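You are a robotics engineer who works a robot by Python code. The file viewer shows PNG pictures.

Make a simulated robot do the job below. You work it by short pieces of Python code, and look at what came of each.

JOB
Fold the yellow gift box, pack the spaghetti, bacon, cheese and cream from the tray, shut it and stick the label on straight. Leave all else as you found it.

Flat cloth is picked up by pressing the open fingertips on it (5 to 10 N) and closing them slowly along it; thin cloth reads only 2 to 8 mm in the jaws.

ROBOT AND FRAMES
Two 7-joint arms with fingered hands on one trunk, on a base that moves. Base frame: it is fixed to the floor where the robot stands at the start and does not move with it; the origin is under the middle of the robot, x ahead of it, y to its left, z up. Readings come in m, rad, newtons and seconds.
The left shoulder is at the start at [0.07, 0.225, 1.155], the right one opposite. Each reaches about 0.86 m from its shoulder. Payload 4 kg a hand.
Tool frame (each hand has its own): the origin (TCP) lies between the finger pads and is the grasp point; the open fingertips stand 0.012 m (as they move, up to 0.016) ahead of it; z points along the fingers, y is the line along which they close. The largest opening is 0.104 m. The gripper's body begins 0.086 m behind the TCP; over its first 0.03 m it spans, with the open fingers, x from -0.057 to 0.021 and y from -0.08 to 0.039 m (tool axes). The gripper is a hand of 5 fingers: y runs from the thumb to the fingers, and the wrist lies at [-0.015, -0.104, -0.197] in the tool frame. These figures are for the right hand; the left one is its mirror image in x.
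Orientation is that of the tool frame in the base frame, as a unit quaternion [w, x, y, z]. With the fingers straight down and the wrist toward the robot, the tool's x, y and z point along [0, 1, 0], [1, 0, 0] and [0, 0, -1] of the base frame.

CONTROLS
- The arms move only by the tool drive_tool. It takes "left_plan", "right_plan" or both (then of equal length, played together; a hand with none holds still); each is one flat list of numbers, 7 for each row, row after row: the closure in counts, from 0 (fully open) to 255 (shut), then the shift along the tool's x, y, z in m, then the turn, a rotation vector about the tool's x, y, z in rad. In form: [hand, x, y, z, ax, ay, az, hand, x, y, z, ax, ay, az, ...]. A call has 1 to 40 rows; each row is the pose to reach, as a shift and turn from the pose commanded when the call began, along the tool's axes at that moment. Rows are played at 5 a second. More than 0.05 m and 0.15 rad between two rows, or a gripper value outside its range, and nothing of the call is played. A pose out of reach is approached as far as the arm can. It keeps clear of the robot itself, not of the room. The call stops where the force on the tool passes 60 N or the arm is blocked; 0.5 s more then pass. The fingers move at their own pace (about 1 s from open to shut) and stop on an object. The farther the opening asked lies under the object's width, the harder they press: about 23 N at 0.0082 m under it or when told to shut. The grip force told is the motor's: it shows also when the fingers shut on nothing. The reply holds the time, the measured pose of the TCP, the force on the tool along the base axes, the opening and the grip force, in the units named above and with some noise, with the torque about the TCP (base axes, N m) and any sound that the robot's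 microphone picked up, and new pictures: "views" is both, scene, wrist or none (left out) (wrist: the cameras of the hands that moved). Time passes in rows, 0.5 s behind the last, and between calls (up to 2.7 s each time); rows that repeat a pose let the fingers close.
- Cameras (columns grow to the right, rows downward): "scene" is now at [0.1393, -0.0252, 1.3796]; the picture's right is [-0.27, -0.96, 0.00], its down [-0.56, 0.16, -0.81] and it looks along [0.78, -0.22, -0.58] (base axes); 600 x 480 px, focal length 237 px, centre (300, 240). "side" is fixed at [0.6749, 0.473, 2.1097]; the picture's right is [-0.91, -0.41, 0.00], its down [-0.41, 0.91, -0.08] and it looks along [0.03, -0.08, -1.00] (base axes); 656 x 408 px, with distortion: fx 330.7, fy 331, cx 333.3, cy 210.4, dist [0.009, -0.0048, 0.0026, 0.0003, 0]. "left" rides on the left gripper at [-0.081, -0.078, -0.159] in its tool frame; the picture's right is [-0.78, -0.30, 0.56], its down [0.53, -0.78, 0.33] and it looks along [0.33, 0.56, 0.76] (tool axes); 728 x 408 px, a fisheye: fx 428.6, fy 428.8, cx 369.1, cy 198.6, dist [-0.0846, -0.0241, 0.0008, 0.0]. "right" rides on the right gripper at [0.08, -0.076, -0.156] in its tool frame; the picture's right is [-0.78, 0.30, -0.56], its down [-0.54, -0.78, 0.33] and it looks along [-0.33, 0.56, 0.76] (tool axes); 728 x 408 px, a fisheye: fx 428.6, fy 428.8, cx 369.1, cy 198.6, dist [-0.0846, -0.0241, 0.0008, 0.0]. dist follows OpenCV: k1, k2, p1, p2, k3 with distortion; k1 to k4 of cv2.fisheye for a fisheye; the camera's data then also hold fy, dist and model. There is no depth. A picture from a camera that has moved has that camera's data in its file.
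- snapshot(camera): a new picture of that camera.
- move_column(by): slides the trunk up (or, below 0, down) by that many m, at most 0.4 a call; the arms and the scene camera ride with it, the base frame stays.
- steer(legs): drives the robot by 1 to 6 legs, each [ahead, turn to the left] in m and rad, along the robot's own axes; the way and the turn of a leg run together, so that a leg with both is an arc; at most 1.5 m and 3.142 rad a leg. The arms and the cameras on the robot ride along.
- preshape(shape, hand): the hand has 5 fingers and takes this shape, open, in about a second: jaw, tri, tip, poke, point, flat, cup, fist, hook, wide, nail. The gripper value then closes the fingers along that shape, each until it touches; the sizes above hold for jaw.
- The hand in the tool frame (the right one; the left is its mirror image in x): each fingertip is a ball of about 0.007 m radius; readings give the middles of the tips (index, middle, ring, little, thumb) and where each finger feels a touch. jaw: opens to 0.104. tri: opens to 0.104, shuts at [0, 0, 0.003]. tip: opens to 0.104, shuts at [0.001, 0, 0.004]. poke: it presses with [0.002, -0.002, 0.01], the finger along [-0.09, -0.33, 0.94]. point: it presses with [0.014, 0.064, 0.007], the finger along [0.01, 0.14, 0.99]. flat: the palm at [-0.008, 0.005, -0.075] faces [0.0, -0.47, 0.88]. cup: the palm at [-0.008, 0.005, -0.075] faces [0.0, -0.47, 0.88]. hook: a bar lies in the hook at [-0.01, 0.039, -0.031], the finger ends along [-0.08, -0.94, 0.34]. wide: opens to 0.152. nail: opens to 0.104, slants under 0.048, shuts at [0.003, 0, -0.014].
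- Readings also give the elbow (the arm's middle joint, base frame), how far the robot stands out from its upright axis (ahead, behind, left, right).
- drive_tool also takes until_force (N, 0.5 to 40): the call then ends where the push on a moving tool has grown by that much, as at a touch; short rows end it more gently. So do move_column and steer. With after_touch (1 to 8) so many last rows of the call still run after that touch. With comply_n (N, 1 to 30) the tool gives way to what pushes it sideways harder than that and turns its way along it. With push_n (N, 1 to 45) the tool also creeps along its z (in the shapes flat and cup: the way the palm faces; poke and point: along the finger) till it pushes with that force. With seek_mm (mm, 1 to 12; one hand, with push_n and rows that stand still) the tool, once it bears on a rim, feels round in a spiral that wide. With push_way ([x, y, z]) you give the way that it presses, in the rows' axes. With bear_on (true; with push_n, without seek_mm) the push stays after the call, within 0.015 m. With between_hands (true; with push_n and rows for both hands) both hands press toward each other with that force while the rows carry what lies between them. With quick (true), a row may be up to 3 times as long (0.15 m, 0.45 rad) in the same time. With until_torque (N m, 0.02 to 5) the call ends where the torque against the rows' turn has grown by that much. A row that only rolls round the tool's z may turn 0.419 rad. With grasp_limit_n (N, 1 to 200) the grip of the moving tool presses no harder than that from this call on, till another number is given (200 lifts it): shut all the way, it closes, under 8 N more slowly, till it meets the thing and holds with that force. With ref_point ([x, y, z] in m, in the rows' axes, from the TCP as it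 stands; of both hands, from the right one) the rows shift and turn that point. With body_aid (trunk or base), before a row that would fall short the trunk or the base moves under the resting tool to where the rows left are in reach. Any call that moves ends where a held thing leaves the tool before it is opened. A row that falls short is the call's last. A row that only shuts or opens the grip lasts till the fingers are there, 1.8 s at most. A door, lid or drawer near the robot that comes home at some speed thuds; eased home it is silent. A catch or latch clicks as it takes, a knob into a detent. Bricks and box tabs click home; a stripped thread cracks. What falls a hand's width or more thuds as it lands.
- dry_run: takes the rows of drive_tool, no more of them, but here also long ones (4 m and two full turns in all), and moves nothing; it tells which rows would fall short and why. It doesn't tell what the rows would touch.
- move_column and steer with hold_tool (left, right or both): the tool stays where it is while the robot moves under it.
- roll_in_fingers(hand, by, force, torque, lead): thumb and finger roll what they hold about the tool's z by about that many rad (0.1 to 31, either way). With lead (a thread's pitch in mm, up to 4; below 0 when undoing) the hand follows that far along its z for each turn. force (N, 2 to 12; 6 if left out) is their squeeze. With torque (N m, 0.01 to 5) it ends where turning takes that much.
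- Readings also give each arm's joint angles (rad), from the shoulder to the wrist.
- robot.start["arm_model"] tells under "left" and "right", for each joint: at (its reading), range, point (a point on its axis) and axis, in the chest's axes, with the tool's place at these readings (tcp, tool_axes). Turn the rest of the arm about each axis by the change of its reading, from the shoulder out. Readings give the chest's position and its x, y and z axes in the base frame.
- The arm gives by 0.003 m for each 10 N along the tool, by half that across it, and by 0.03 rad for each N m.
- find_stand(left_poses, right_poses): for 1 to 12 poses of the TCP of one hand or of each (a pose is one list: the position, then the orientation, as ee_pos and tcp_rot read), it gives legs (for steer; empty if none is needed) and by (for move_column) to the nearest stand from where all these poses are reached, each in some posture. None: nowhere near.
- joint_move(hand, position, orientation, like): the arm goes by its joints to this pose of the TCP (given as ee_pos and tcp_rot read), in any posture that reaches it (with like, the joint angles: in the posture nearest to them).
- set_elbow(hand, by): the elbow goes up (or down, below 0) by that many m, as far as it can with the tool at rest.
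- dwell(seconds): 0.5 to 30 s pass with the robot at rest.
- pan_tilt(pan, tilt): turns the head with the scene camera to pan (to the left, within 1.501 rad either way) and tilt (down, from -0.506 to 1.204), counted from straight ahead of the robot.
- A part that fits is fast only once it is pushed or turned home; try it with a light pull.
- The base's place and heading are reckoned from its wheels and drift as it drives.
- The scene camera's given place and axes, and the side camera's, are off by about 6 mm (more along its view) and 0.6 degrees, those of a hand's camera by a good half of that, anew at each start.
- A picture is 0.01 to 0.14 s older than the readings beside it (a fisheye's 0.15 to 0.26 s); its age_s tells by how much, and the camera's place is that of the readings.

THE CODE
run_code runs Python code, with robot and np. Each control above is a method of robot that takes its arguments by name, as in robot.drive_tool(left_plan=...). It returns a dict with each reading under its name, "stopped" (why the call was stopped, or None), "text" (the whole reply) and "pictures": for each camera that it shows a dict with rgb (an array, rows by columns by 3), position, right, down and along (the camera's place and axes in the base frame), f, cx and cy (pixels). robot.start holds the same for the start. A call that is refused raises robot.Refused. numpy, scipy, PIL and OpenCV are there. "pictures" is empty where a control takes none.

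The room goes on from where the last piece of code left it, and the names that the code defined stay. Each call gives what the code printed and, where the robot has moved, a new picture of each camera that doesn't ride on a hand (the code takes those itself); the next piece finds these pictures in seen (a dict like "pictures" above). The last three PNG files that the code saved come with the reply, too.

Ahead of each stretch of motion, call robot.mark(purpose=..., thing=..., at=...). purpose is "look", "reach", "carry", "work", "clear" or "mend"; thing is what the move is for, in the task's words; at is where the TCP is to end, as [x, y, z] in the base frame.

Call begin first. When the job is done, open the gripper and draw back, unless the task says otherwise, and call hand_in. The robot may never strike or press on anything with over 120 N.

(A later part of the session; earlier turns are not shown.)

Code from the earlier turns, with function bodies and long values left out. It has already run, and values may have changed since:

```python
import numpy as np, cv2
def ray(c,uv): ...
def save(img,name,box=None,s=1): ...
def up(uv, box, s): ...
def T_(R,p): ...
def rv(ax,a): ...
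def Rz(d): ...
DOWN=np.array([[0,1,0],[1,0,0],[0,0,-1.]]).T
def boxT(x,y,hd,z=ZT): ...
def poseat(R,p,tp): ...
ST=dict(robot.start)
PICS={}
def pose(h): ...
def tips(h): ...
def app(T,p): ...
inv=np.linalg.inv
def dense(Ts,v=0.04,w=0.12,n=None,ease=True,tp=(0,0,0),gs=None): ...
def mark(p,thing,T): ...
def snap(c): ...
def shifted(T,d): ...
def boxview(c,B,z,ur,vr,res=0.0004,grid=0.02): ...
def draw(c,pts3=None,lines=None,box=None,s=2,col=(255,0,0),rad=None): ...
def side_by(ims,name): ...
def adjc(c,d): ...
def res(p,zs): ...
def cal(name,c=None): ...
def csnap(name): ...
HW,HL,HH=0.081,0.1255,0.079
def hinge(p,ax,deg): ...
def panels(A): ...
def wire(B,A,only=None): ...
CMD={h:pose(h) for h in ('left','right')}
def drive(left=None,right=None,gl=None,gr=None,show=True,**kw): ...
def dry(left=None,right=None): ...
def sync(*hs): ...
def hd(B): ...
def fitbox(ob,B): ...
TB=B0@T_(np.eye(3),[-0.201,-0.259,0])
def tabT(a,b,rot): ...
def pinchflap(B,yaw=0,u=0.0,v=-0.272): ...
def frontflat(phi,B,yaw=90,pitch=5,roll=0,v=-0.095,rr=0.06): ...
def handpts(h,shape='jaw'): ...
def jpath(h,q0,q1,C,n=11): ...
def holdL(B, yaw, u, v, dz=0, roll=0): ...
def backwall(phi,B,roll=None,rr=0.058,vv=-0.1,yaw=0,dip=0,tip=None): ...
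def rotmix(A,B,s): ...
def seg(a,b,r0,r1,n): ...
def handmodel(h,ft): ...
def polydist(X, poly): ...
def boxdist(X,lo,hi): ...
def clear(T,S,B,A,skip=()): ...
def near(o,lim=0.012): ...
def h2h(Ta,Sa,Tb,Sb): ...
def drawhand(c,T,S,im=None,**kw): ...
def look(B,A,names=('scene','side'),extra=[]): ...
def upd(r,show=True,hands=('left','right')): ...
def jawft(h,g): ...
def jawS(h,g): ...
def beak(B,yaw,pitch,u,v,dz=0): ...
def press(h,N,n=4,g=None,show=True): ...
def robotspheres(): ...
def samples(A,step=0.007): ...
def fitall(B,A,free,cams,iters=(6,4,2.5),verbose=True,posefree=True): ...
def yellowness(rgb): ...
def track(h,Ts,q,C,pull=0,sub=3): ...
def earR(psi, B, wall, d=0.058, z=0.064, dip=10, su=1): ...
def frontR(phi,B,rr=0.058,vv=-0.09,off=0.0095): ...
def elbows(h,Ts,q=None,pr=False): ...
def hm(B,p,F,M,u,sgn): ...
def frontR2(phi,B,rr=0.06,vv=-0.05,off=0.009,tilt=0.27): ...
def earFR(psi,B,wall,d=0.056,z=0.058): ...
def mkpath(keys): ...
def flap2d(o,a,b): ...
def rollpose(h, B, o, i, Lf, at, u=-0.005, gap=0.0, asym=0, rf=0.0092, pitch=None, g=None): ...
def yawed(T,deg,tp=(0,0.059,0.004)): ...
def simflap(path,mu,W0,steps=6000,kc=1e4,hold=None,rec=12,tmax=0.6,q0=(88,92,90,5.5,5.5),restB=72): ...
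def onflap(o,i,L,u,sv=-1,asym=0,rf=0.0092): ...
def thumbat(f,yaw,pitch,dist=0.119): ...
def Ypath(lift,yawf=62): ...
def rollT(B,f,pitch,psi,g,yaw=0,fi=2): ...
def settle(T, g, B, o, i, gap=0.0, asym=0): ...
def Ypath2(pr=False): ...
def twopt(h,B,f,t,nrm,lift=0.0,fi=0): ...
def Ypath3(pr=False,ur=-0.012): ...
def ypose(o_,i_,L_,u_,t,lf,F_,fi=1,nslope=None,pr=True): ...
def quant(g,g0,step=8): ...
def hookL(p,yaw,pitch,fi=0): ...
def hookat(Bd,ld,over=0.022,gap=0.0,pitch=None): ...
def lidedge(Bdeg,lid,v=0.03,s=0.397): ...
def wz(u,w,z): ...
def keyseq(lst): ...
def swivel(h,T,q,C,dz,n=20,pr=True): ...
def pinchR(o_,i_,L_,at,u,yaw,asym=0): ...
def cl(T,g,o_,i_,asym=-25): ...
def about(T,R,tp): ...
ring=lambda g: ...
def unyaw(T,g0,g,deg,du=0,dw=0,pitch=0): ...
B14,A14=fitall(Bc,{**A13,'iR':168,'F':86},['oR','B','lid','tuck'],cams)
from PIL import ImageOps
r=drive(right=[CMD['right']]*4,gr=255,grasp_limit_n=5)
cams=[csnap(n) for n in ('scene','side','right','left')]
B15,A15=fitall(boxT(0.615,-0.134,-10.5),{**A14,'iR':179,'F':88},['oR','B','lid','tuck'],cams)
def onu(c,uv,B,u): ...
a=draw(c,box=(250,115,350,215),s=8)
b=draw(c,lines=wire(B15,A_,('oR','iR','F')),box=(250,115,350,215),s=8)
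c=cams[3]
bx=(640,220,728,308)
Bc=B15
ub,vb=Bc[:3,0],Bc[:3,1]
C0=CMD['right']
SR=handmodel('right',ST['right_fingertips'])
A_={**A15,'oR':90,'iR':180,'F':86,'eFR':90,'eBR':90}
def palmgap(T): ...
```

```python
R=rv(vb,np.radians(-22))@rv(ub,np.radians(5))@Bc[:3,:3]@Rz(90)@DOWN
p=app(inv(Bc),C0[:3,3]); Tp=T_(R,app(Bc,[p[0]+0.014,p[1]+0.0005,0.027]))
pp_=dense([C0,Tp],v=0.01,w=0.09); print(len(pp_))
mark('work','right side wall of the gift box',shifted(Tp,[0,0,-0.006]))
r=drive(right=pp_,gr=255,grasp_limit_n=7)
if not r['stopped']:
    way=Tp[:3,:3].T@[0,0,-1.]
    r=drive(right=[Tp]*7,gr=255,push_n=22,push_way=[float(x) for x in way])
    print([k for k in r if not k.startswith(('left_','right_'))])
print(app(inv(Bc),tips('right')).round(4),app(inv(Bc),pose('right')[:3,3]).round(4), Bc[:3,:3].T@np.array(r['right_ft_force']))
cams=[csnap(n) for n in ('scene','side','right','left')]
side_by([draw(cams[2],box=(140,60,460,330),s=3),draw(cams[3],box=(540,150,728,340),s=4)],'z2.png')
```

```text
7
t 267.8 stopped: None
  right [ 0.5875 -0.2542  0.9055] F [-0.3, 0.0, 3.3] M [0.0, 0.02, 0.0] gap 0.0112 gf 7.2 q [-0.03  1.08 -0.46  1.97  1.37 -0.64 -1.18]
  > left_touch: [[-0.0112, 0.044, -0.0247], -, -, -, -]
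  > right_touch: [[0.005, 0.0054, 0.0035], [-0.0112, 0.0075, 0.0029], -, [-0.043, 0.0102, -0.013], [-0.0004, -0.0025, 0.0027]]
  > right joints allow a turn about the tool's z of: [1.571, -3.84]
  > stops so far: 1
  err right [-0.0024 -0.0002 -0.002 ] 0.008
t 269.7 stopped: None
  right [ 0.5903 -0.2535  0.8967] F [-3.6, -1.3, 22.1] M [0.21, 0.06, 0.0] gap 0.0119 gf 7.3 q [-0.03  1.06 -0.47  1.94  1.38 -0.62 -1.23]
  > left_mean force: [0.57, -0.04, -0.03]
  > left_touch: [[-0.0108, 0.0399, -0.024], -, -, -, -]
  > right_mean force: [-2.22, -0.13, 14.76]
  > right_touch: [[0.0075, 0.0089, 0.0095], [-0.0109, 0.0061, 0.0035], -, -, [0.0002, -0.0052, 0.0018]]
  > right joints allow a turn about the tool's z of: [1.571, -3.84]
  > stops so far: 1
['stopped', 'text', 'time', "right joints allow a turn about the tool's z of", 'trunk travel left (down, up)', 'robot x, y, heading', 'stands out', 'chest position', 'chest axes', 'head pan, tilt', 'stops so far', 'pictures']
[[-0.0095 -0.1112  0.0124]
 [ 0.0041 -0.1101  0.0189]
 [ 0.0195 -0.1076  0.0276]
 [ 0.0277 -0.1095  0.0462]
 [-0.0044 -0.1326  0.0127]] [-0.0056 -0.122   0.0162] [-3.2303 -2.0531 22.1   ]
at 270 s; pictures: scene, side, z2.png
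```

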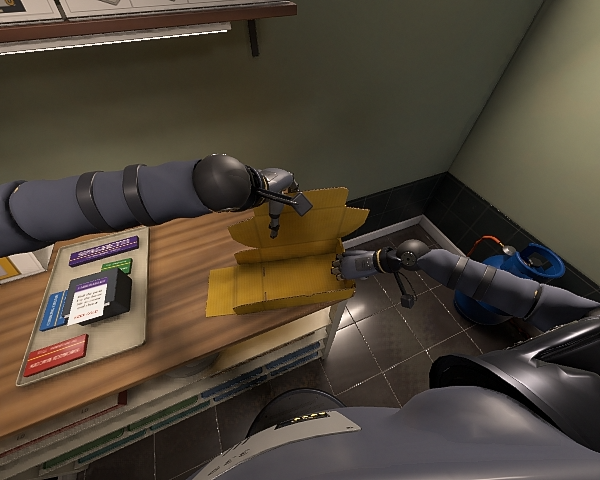

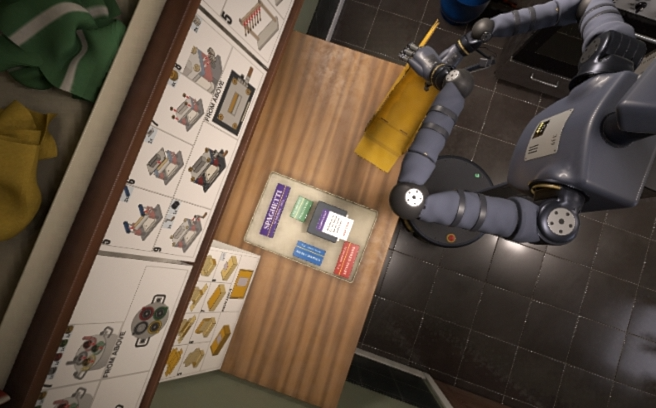

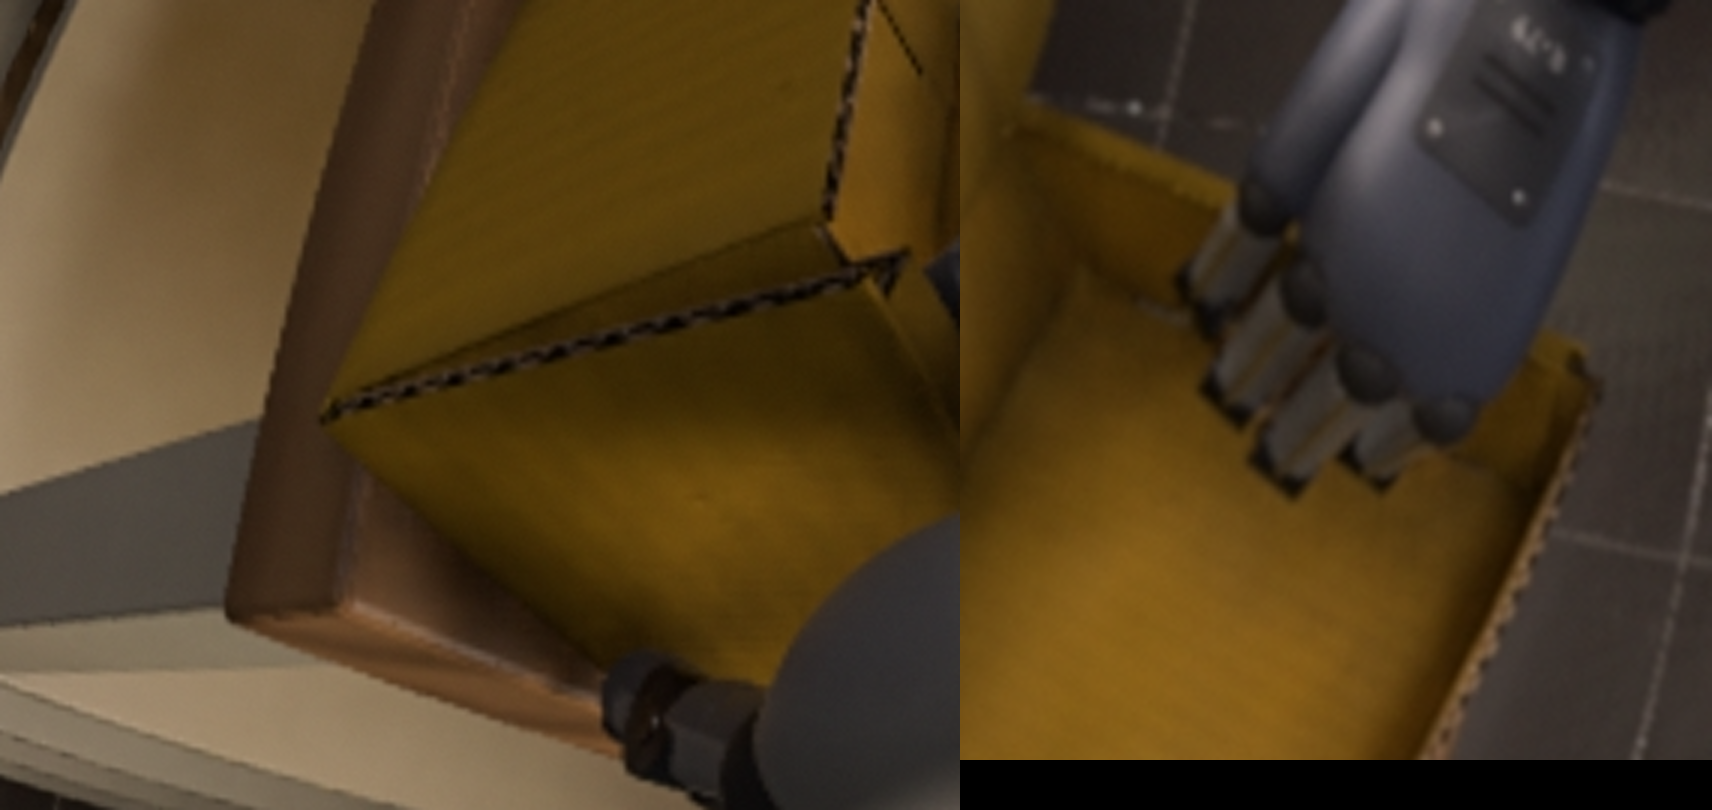

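```python
B16,A16=fitall(Bc,{**A15,'iR':179,'F':84},['oR','B','F','lid','tuck'],cams)
c=cams[2]; bx=(385,110,475,200)
A_={**A16,'iR':180}
side_by([ImageOps.autocontrast(draw(c,box=bx,s=9),cutoff=0.5,preserve_tone=True),draw(c,lines=wire(B16,A_,('oR','iR','F')),box=bx,s=9)],'z.png')
c=cams[3]; bx=(545,160,625,240)
side_by([ImageOps.autocontrast(draw(c,box=bx,s=10),cutoff=0.5,preserve_tone=True),draw(c,lines=wire(B16,A_,('oR','iR','floor')),box=bx,s=10)],'z2.png')
draw(cams[2],lines=wire(B16,A_)).save('r.png')
```

```text
fit [ 0.6231 -0.1341 -8.7252] {'oR': (89.3, 0.4), 'B': (92.3, 0.2), 'F': (83.9, 0.3), 'lid': (4.0, 0.4), 'tuck': (6.5, 0.3)} n [171, 194, 118, 146] med 0.45
at 270 s; pictures: z.png, z2.png, r.png
```

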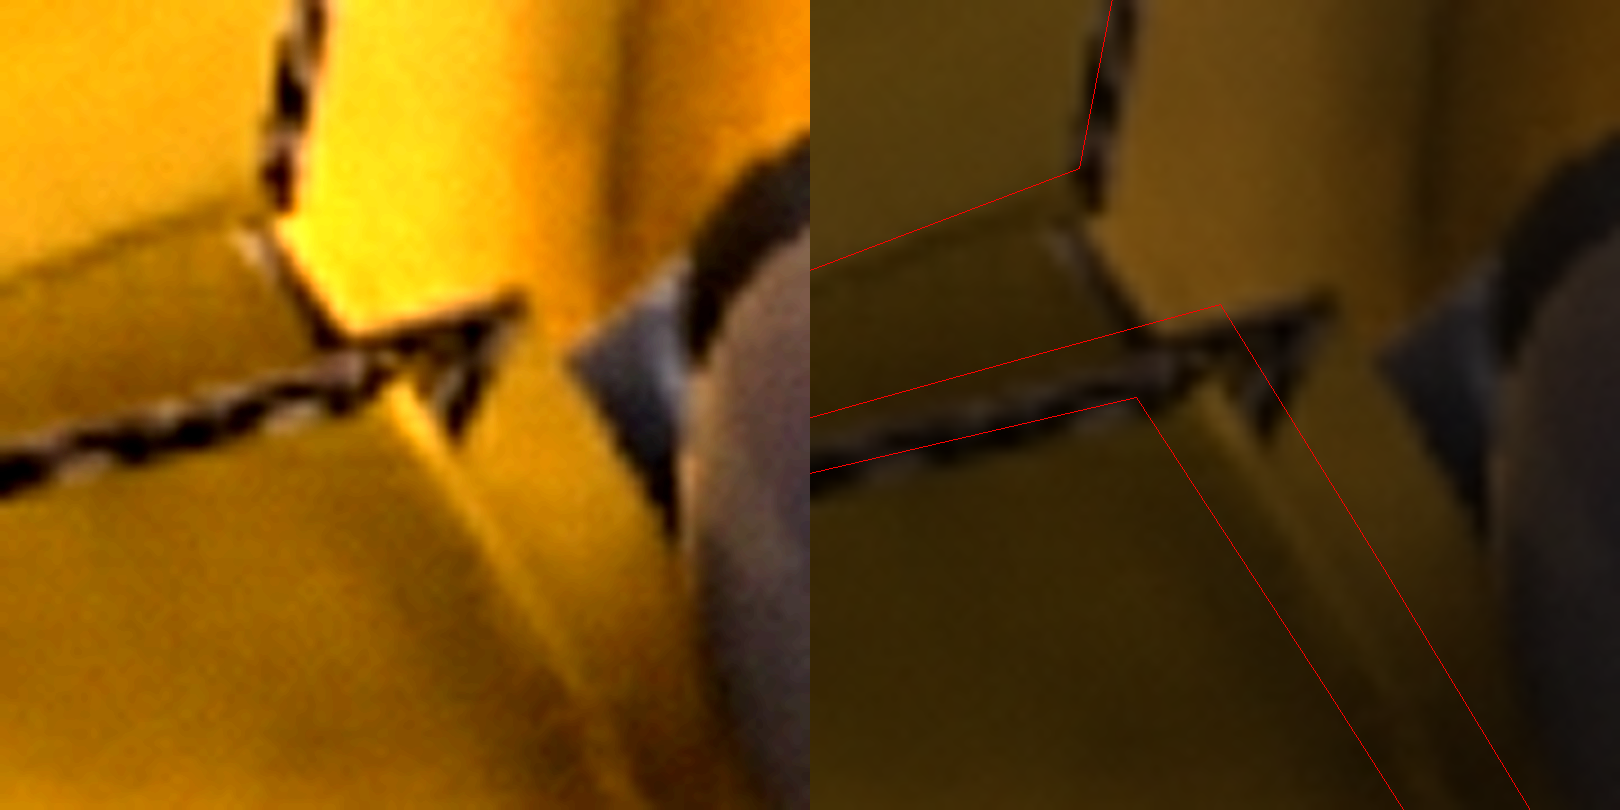

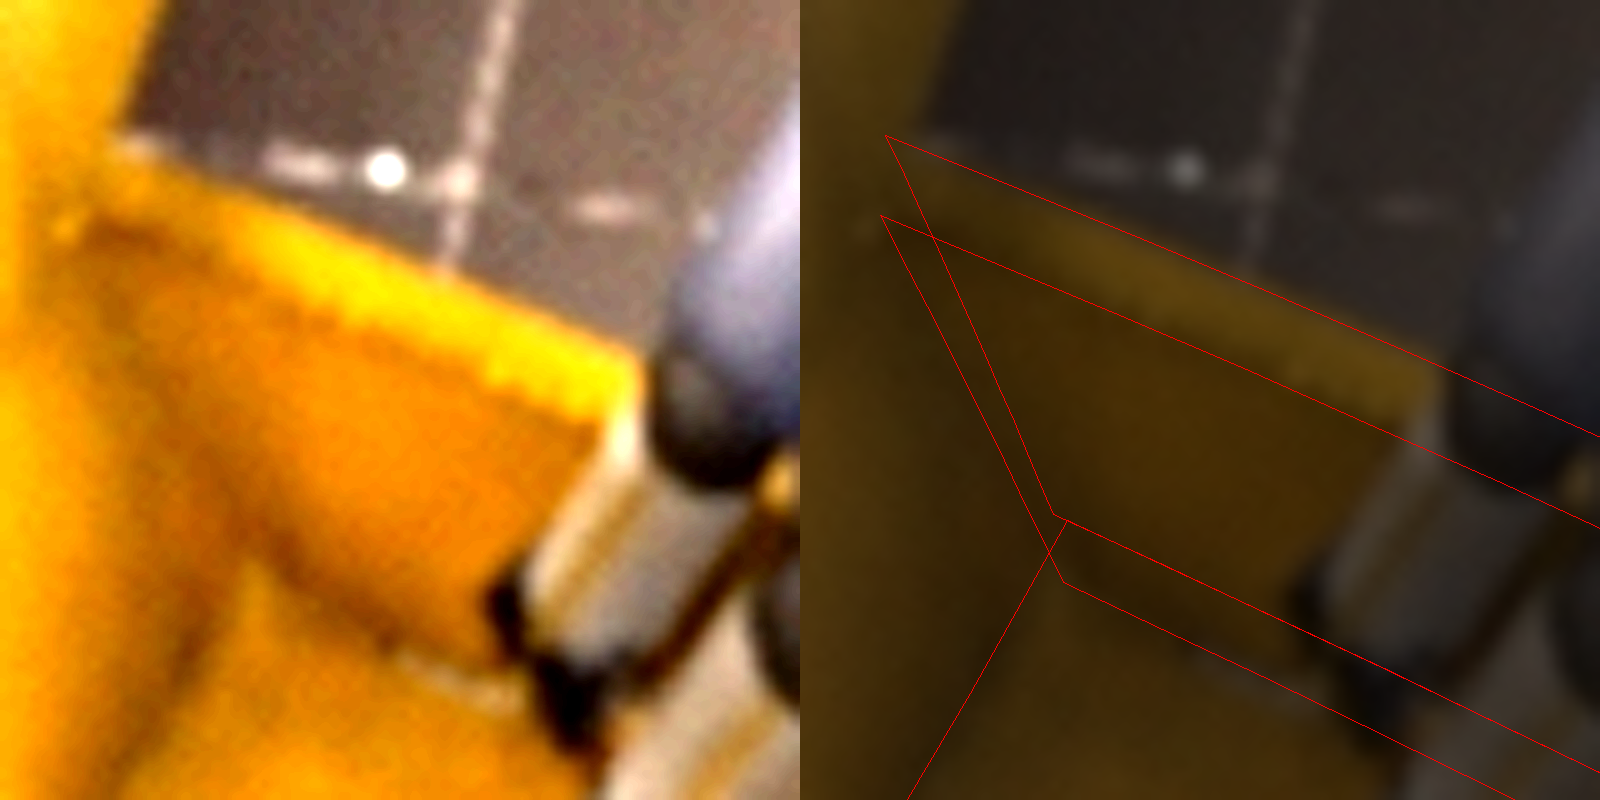

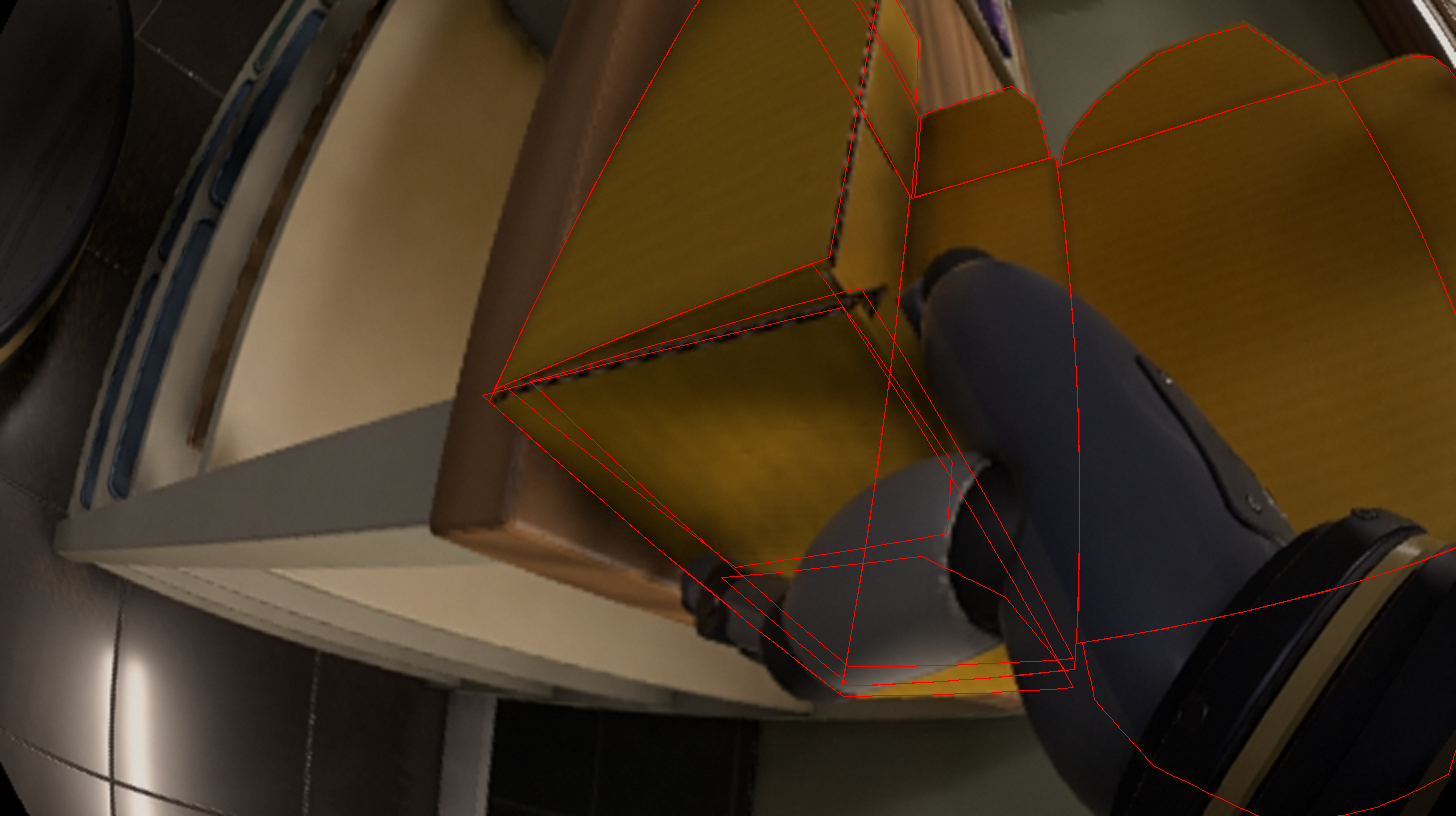

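```python
c=cams[2]; bx=(385,110,475,200)
for uo in (0,0.002,0.004):
    print(uo)
    for nm,p,u in (('outer top',(385,392),-0.083+uo),('spine a',(457,437),-0.079+uo),('spine b',(522,302),-0.079+uo),('inner wall edge',(360,340),-0.079+uo)):
        print('  ',nm,onu(c,up(p,bx,9),B16,u).round(4))
    print('   outer bottom',onu(c,[247,201],B16,-0.083+uo).round(4))
print(app(inv(B16),c['position']))
```

```text
0
   outer top [-0.083  -0.1269  0.0821]
   spine a [-0.079  -0.1254  0.0826]
   spine b [-0.079  -0.1197  0.0844]
   inner wall edge [-0.079  -0.1197  0.0783]
   outer bottom [-0.083  -0.1284  0.0072]
0.002
   outer top [-0.081  -0.1247  0.0809]
   spine a [-0.077  -0.1232  0.0815]
   spine b [-0.077  -0.1174  0.0832]
   inner wall edge [-0.077  -0.1174  0.0771]
   outer bottom [-0.081  -0.1262  0.004 ]
0.004
   outer top [-0.079  -0.1225  0.0796]
   spine a [-0.075  -0.1211  0.0803]
   spine b [-0.075  -0.1152  0.0821]
   inner wall edge [-0.075  -0.1151  0.0758]
   outer bottom [-0.079  -0.1241  0.0007]
[-0.1579 -0.2096  0.1287]
at 270 s; pictures: none, as the robot has not moved
```

```python
Bc=B16; ub,vb=Bc[:3,0],Bc[:3,1]; sync('right'); C0=CMD['right']; idx=np.array(ST['right_fingertips'])[0]
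print((Bc[:3,:3].T@C0[:3,:3]).round(3))
R=rv(vb,np.radians(-40))@rv(ub,np.radians(-1))@Bc[:3,:3]@Rz(90)@DOWN
Tp=poseat(R,app(C0,idx)+0.004*ub,idx)
SR=handmodel('right',ST['right_fingertips']); A_={**A16,'oR':90,'iR':180,'F':84,'eFR':90,'eBR':90}
print(near(clear(Tp,SR,Bc,A_,skip=('eFR','eBR')),0.03))
pp_=dense([C0,Tp],v=0.01,w=0.04,ease=False,tp=idx)+[Tp]*3; print(len(pp_))
dry(right=pp_)
way=C0[:3,:3].T@[0,0,-1.]
r=drive(right=pp_,gr=255,push_n=22,push_way=[float(x) for x in way])
print([k for k in r if not k.startswith(('left_','right_'))])
print(app(inv(Bc),tips('right')).round(4),app(inv(Bc),pose('right')[:3,3]).round(4), Bc[:3,:3].T@np.array(r['right_ft_force']),Bc[:3,:3].T@np.array(r['right_torque']))
cams=[csnap(n) for n in ('scene','side','right','left')]
side_by([draw(cams[2],box=(200,60,520,330),s=3),draw(cams[3],box=(540,150,728,340),s=4)],'z2.png')
```

```text
[[-0.919  0.035  0.393]
 [ 0.065  0.996  0.065]
 [-0.389  0.085 -0.917]]
oR:-10(46) iR:-9(46) F:-5(46) floor:2(0) table:5(0)
11
dry: every row is in reach
right fingertips at the last pose, as now bent (base frame): [[0.592, -0.245, 0.88], [0.604, -0.245, 0.89], [0.615, -0.244, 0.903], [0.619, -0.243, 0.922], [0.592, -0.265, 0.885]]
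t 272.4 stopped: None
  right [ 0.5909 -0.2493  0.8996] F [-0.9, 3.7, 22.9] M [-0.01, 1.34, -0.22] gap 0.0108 gf 6.6 q [-0.19  1.02 -0.4   2.05  0.92 -0.51 -1.09]
  > left_mean force: [0.57, 0.09, 0.08]
  > left_touch: [[-0.0105, 0.0389, -0.0278], -, -, -, -]
  > right_mean force: [-1.6, 3.01, 22.79]
  > right_touch: [[0.0075, 0.0083, 0.0077], -, -, -, [0.002, -0.005, 0.0019]]
  > right joints allow a turn about the tool's z of: [1.396, -3.84]
  > stops so far: 1
['stopped', 'text', 'time', "right joints allow a turn about the tool's z of", 'trunk travel left (down, up)', 'robot x, y, heading', 'stands out', 'chest position', 'chest axes', 'head pan, tilt', 'stops so far', 'pictures']
[[-0.0169 -0.1098  0.0131]
 [-0.0048 -0.1071  0.023 ]
 [ 0.008  -0.1042  0.035 ]
 [ 0.0112 -0.1044  0.0552]
 [-0.0137 -0.1298  0.0176]] [-0.0144 -0.1187  0.0191] [-1.4509  3.5207 22.9   ] [-0.2132  1.323  -0.22  ]
at 272 s; pictures: scene, side, z2.png
```

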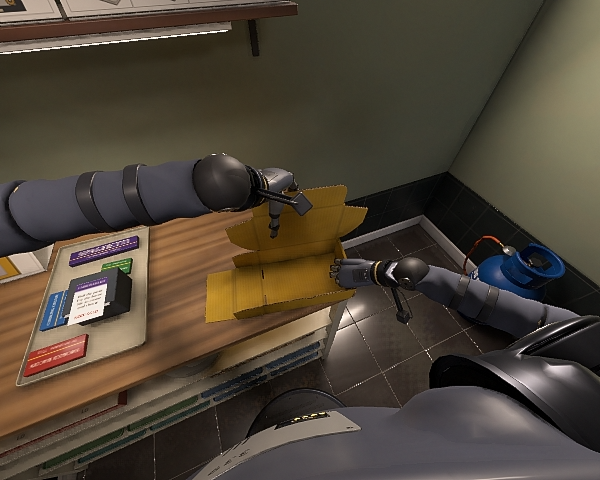

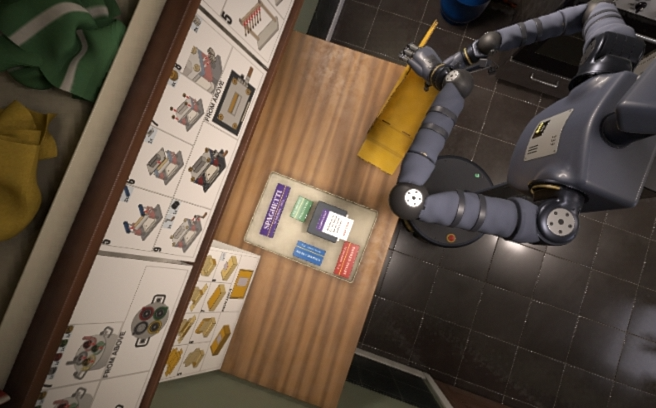

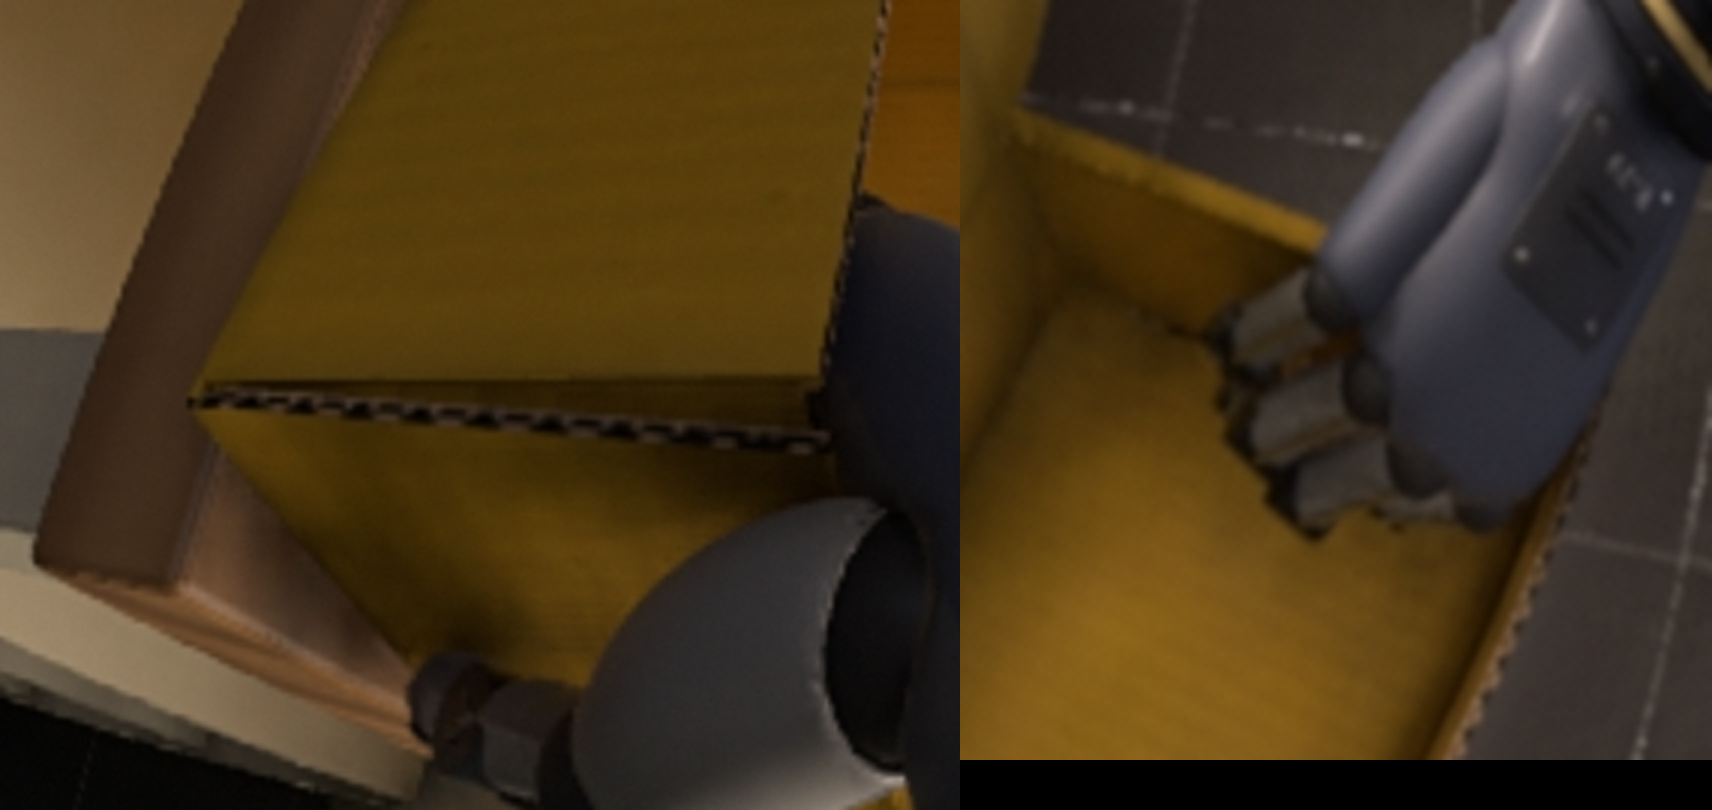

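```python
B17,A17=fitall(boxT(0.623,-0.13,-5),{**A16,'iR':179,'F':84},['oR','B','F','lid','tuck'],cams)
Fb=B17[:3,:3].T@np.array(r['right_ft_force']); Mb=B17[:3,:3].T@np.array(r['right_torque']); p=app(inv(B17),pose('right')[:3,3])
dz=0.084-p[2]; print('contact',p[0]+(dz*Fb[0]-Mb[1])/Fb[2],p[1]+(Mb[0]+dz*Fb[1])/Fb[2],Fb,Mb)
print(app(inv(B17),tips('right')).round(4))
print('table corner',app(inv(B17),TB[:3,3]),hd(TB)-hd(B17))
A_={**A17,'iR':180}
look(B17,A_,('scene','side','right','left'))
```

```text
fit [ 0.619  -0.1315 -6.5204] {'oR': (88.4, 0.3), 'B': (92.7, 0.2), 'F': (83.1, 0.4), 'lid': (2.2, 0.3), 'tuck': (2.5, 0.4)} n [169, 240, 102, 81] med 0.45
contact -0.07631182263091196 -0.11717463653864242 [-1.3143  3.5739 22.9   ] [-0.1621  1.3302 -0.22  ]
[[-0.0167 -0.1112  0.0131]
 [-0.0045 -0.1089  0.023 ]
 [ 0.0085 -0.1066  0.035 ]
 [ 0.0117 -0.1069  0.0552]
 [-0.0142 -0.1313  0.0176]]
table corner [-0.0708 -0.1448  0.    ] 11.170381474092817
at 272 s; pictures: right.png, left.png, a.png
```

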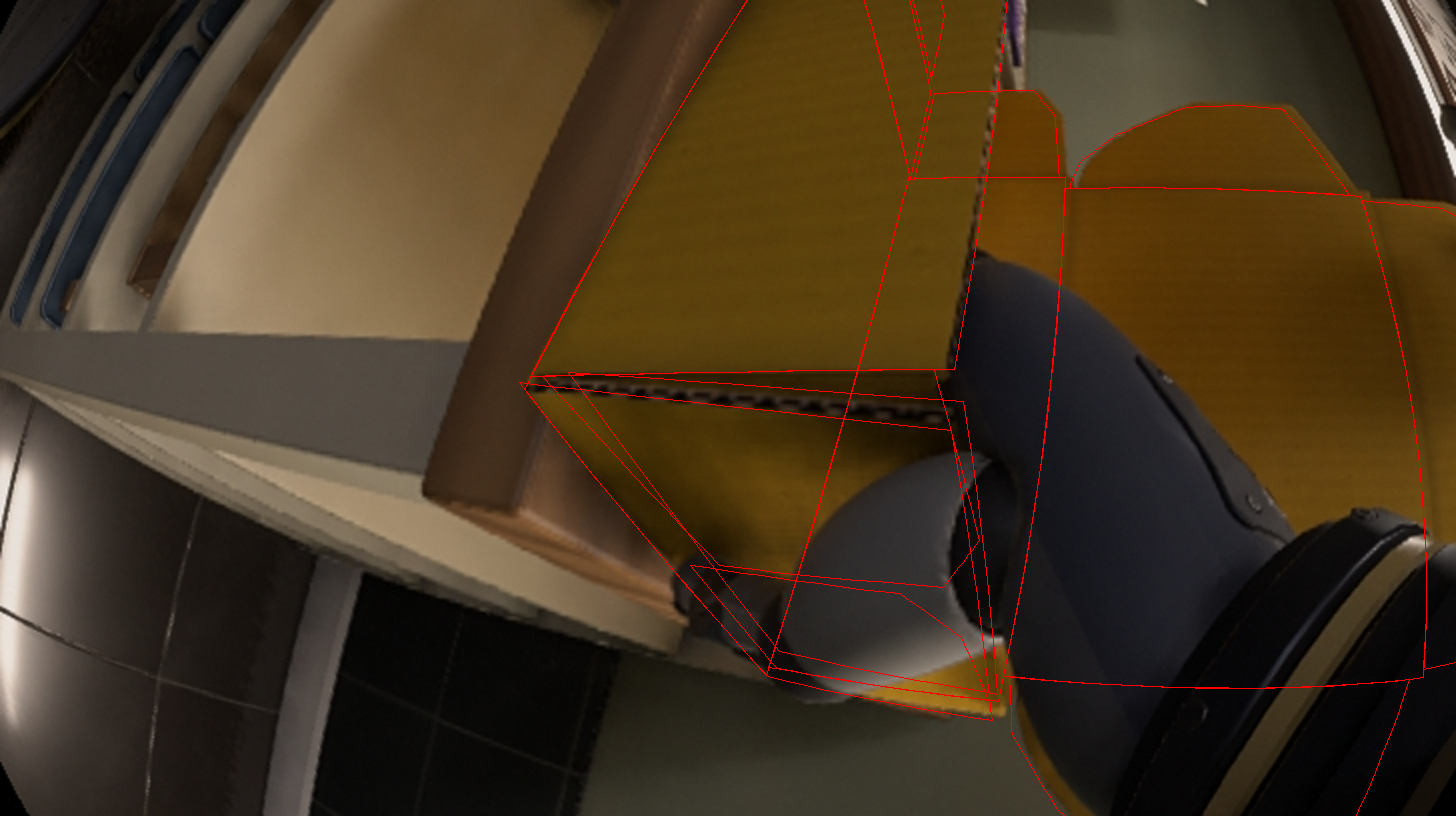

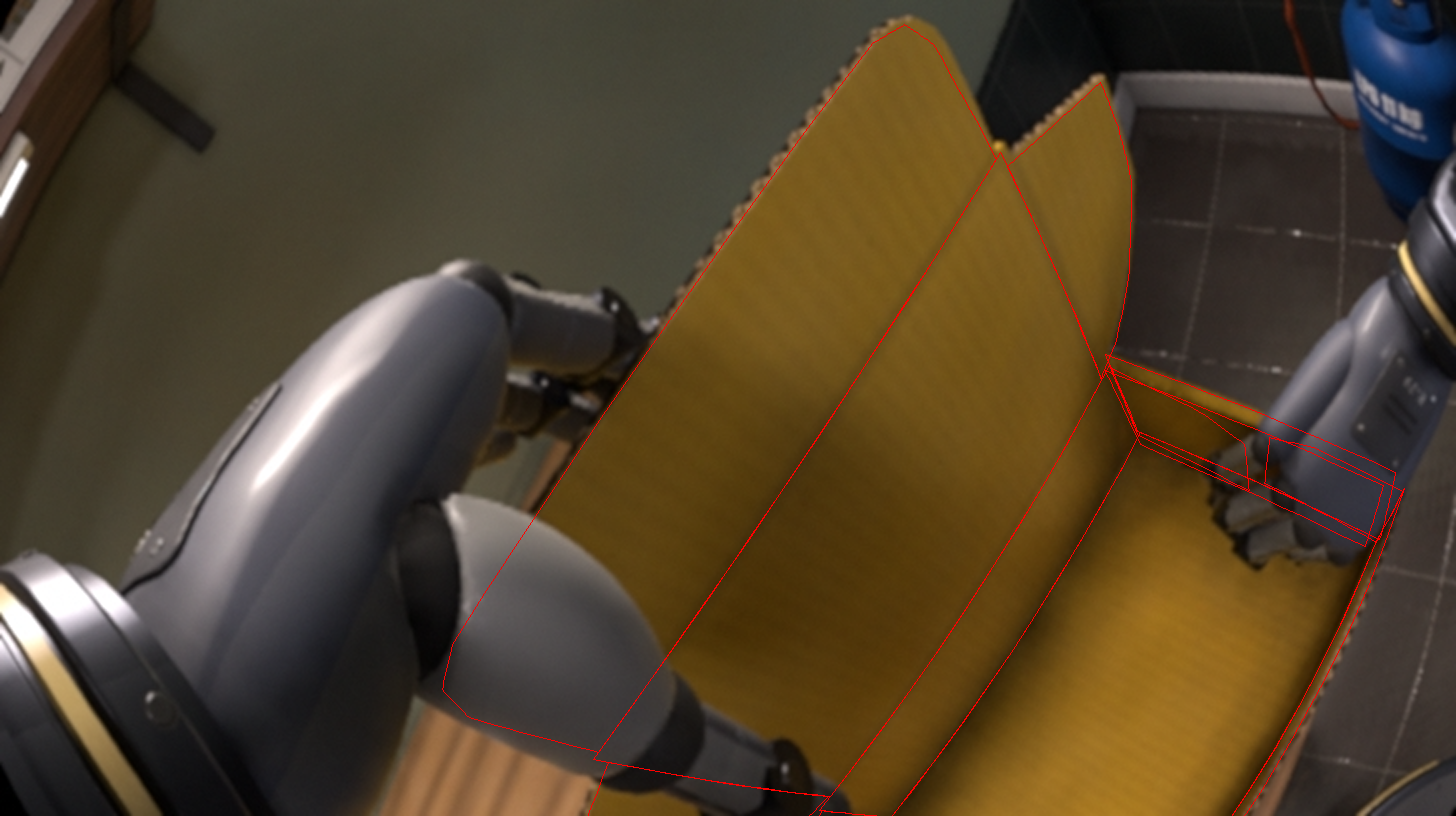

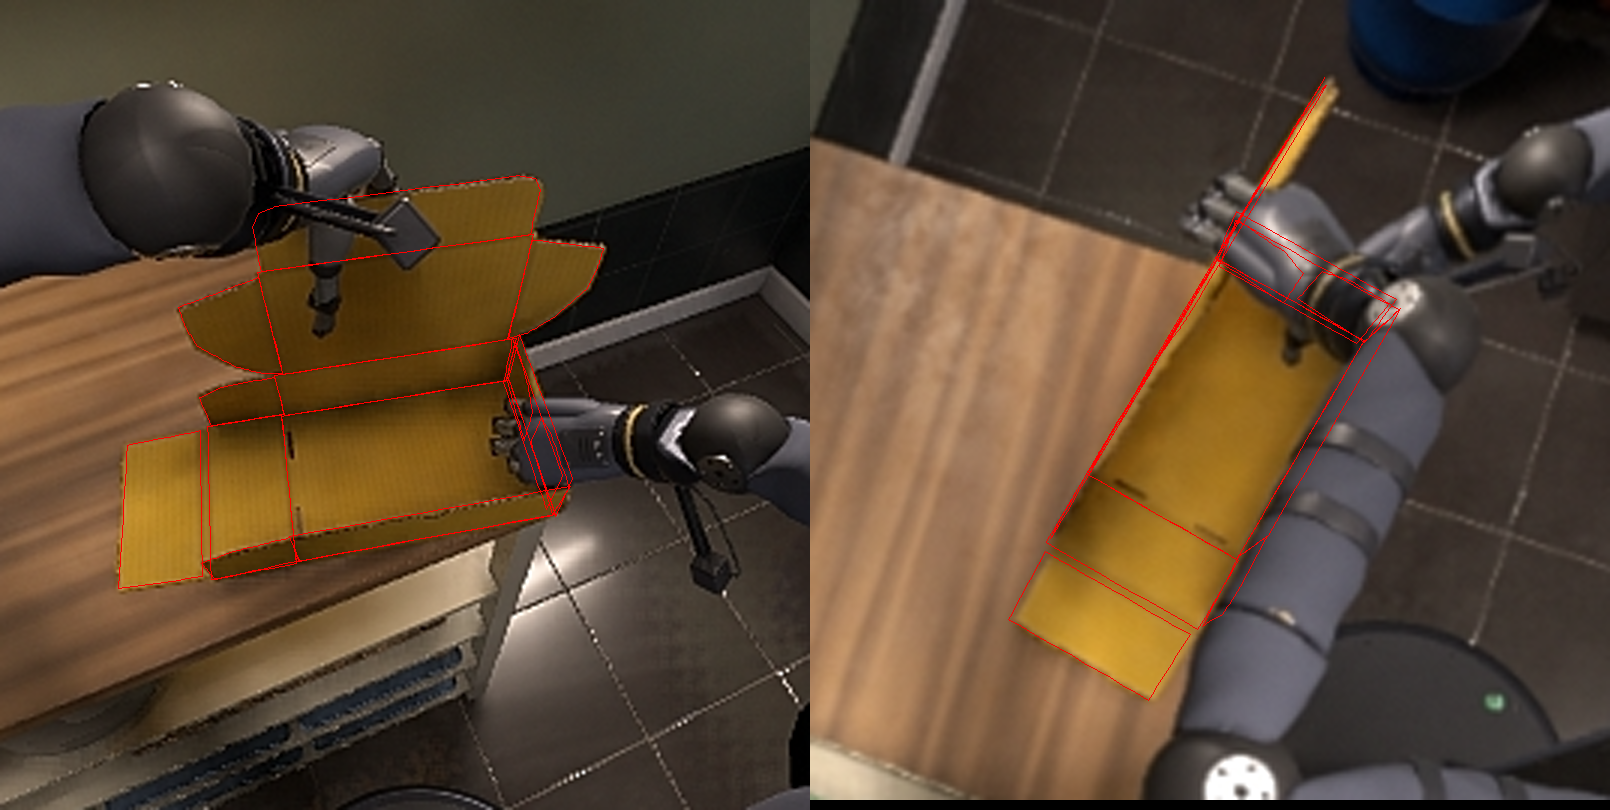

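```python
import os
Bc=B17
print(ST['text'])
print(A17)
look(Bc,A17,('scene','side','left','right'))
save(PICS['scene']['rgb'],'s.png',s=2)
```

```text
time: 272.4
left_ee_pos: [0.6511, -0.0965, 1.1568]
left_tcp_rot: [0.088, 0.897, 0.432, 0.04]
left_ft_force: [-0.4, -0.7, 0.2]
left_mean force: [0.57, 0.09, 0.08]
left_torque: [-0.05, -0.02, 0.01]
left_finger_gap: 0.1025
left_grasp_force: 0.0
left_shape: jaw
left_fingertips: [[-0.0063, 0.0571, 0.0027], [0.0109, 0.0588, 0.0036], [0.0283, 0.0596, 0.0011], [0.0428, 0.0569, -0.0192], [-0.0008, -0.0597, 0.0007]]
left_touch: [[-0.0105, 0.0389, -0.0278], -, -, -, -]
left_joint angles: [1.593, 0.319, -1.569, 1.95, 0.864, -1.124, 1.129]
left_elbow: [0.553, 0.3105, 1.3314]
right_ee_pos: [0.5909, -0.2493, 0.8996]
right_tcp_rot: [0.318, 0.075, 0.944, -0.036]
right_ft_force: [-0.9, 3.7, 22.9]
right_mean force: [-1.6, 3.01, 22.79]
right_torque: [-0.01, 1.34, -0.22]
right_finger_gap: 0.0108
right_grasp_force: 6.6
right_shape: jaw
right_fingertips: [[0.0056, 0.009, 0.003], [-0.01, 0.0117, 0.0024], [-0.0275, 0.0145, 0.0006], [-0.0423, 0.0139, -0.0135], [0.0004, -0.011, 0.0019]]
right_touch: [[0.0075, 0.0083, 0.0077], -, -, -, [0.002, -0.005, 0.0019]]
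right_joint angles: [-0.188, 1.016, -0.401, 2.054, 0.923, -0.506, -1.089]
right_elbow: [0.2197, -0.4999, 1.1393]
right joints allow a turn about the tool's z of: [1.396, -3.84]
trunk travel left (down, up): [-0.818, 0.122]
robot x, y, heading: [0.1633, 0.0007, 0.003]
stands out: [0.567, 0.27, 0.366, 0.581]
chest position: [0.1617, 0.0019, 1.3218]
chest axes: [[1.0, 0.0029, 0.0017], [-0.0029, 1.0, -0.0017], [-0.0017, 0.0017, 1.0]]
head pan, tilt: [-0.3, 0.901]
stops so far: 1
{'B': np.float64(92.73900971494744), 'lid': np.float64(2.2470016167892366), 'eBR': 92, 'F': np.float64(83.05119065942603), 'eFR': 90, 'eFL': np.float64(-2.80300189777306), 'oR': np.float64(88.37856176515064), 'iR': 179, 'tuck': np.float64(2.509942842666482)}
at 272 s; pictures: right.png, a.png, s.png
```

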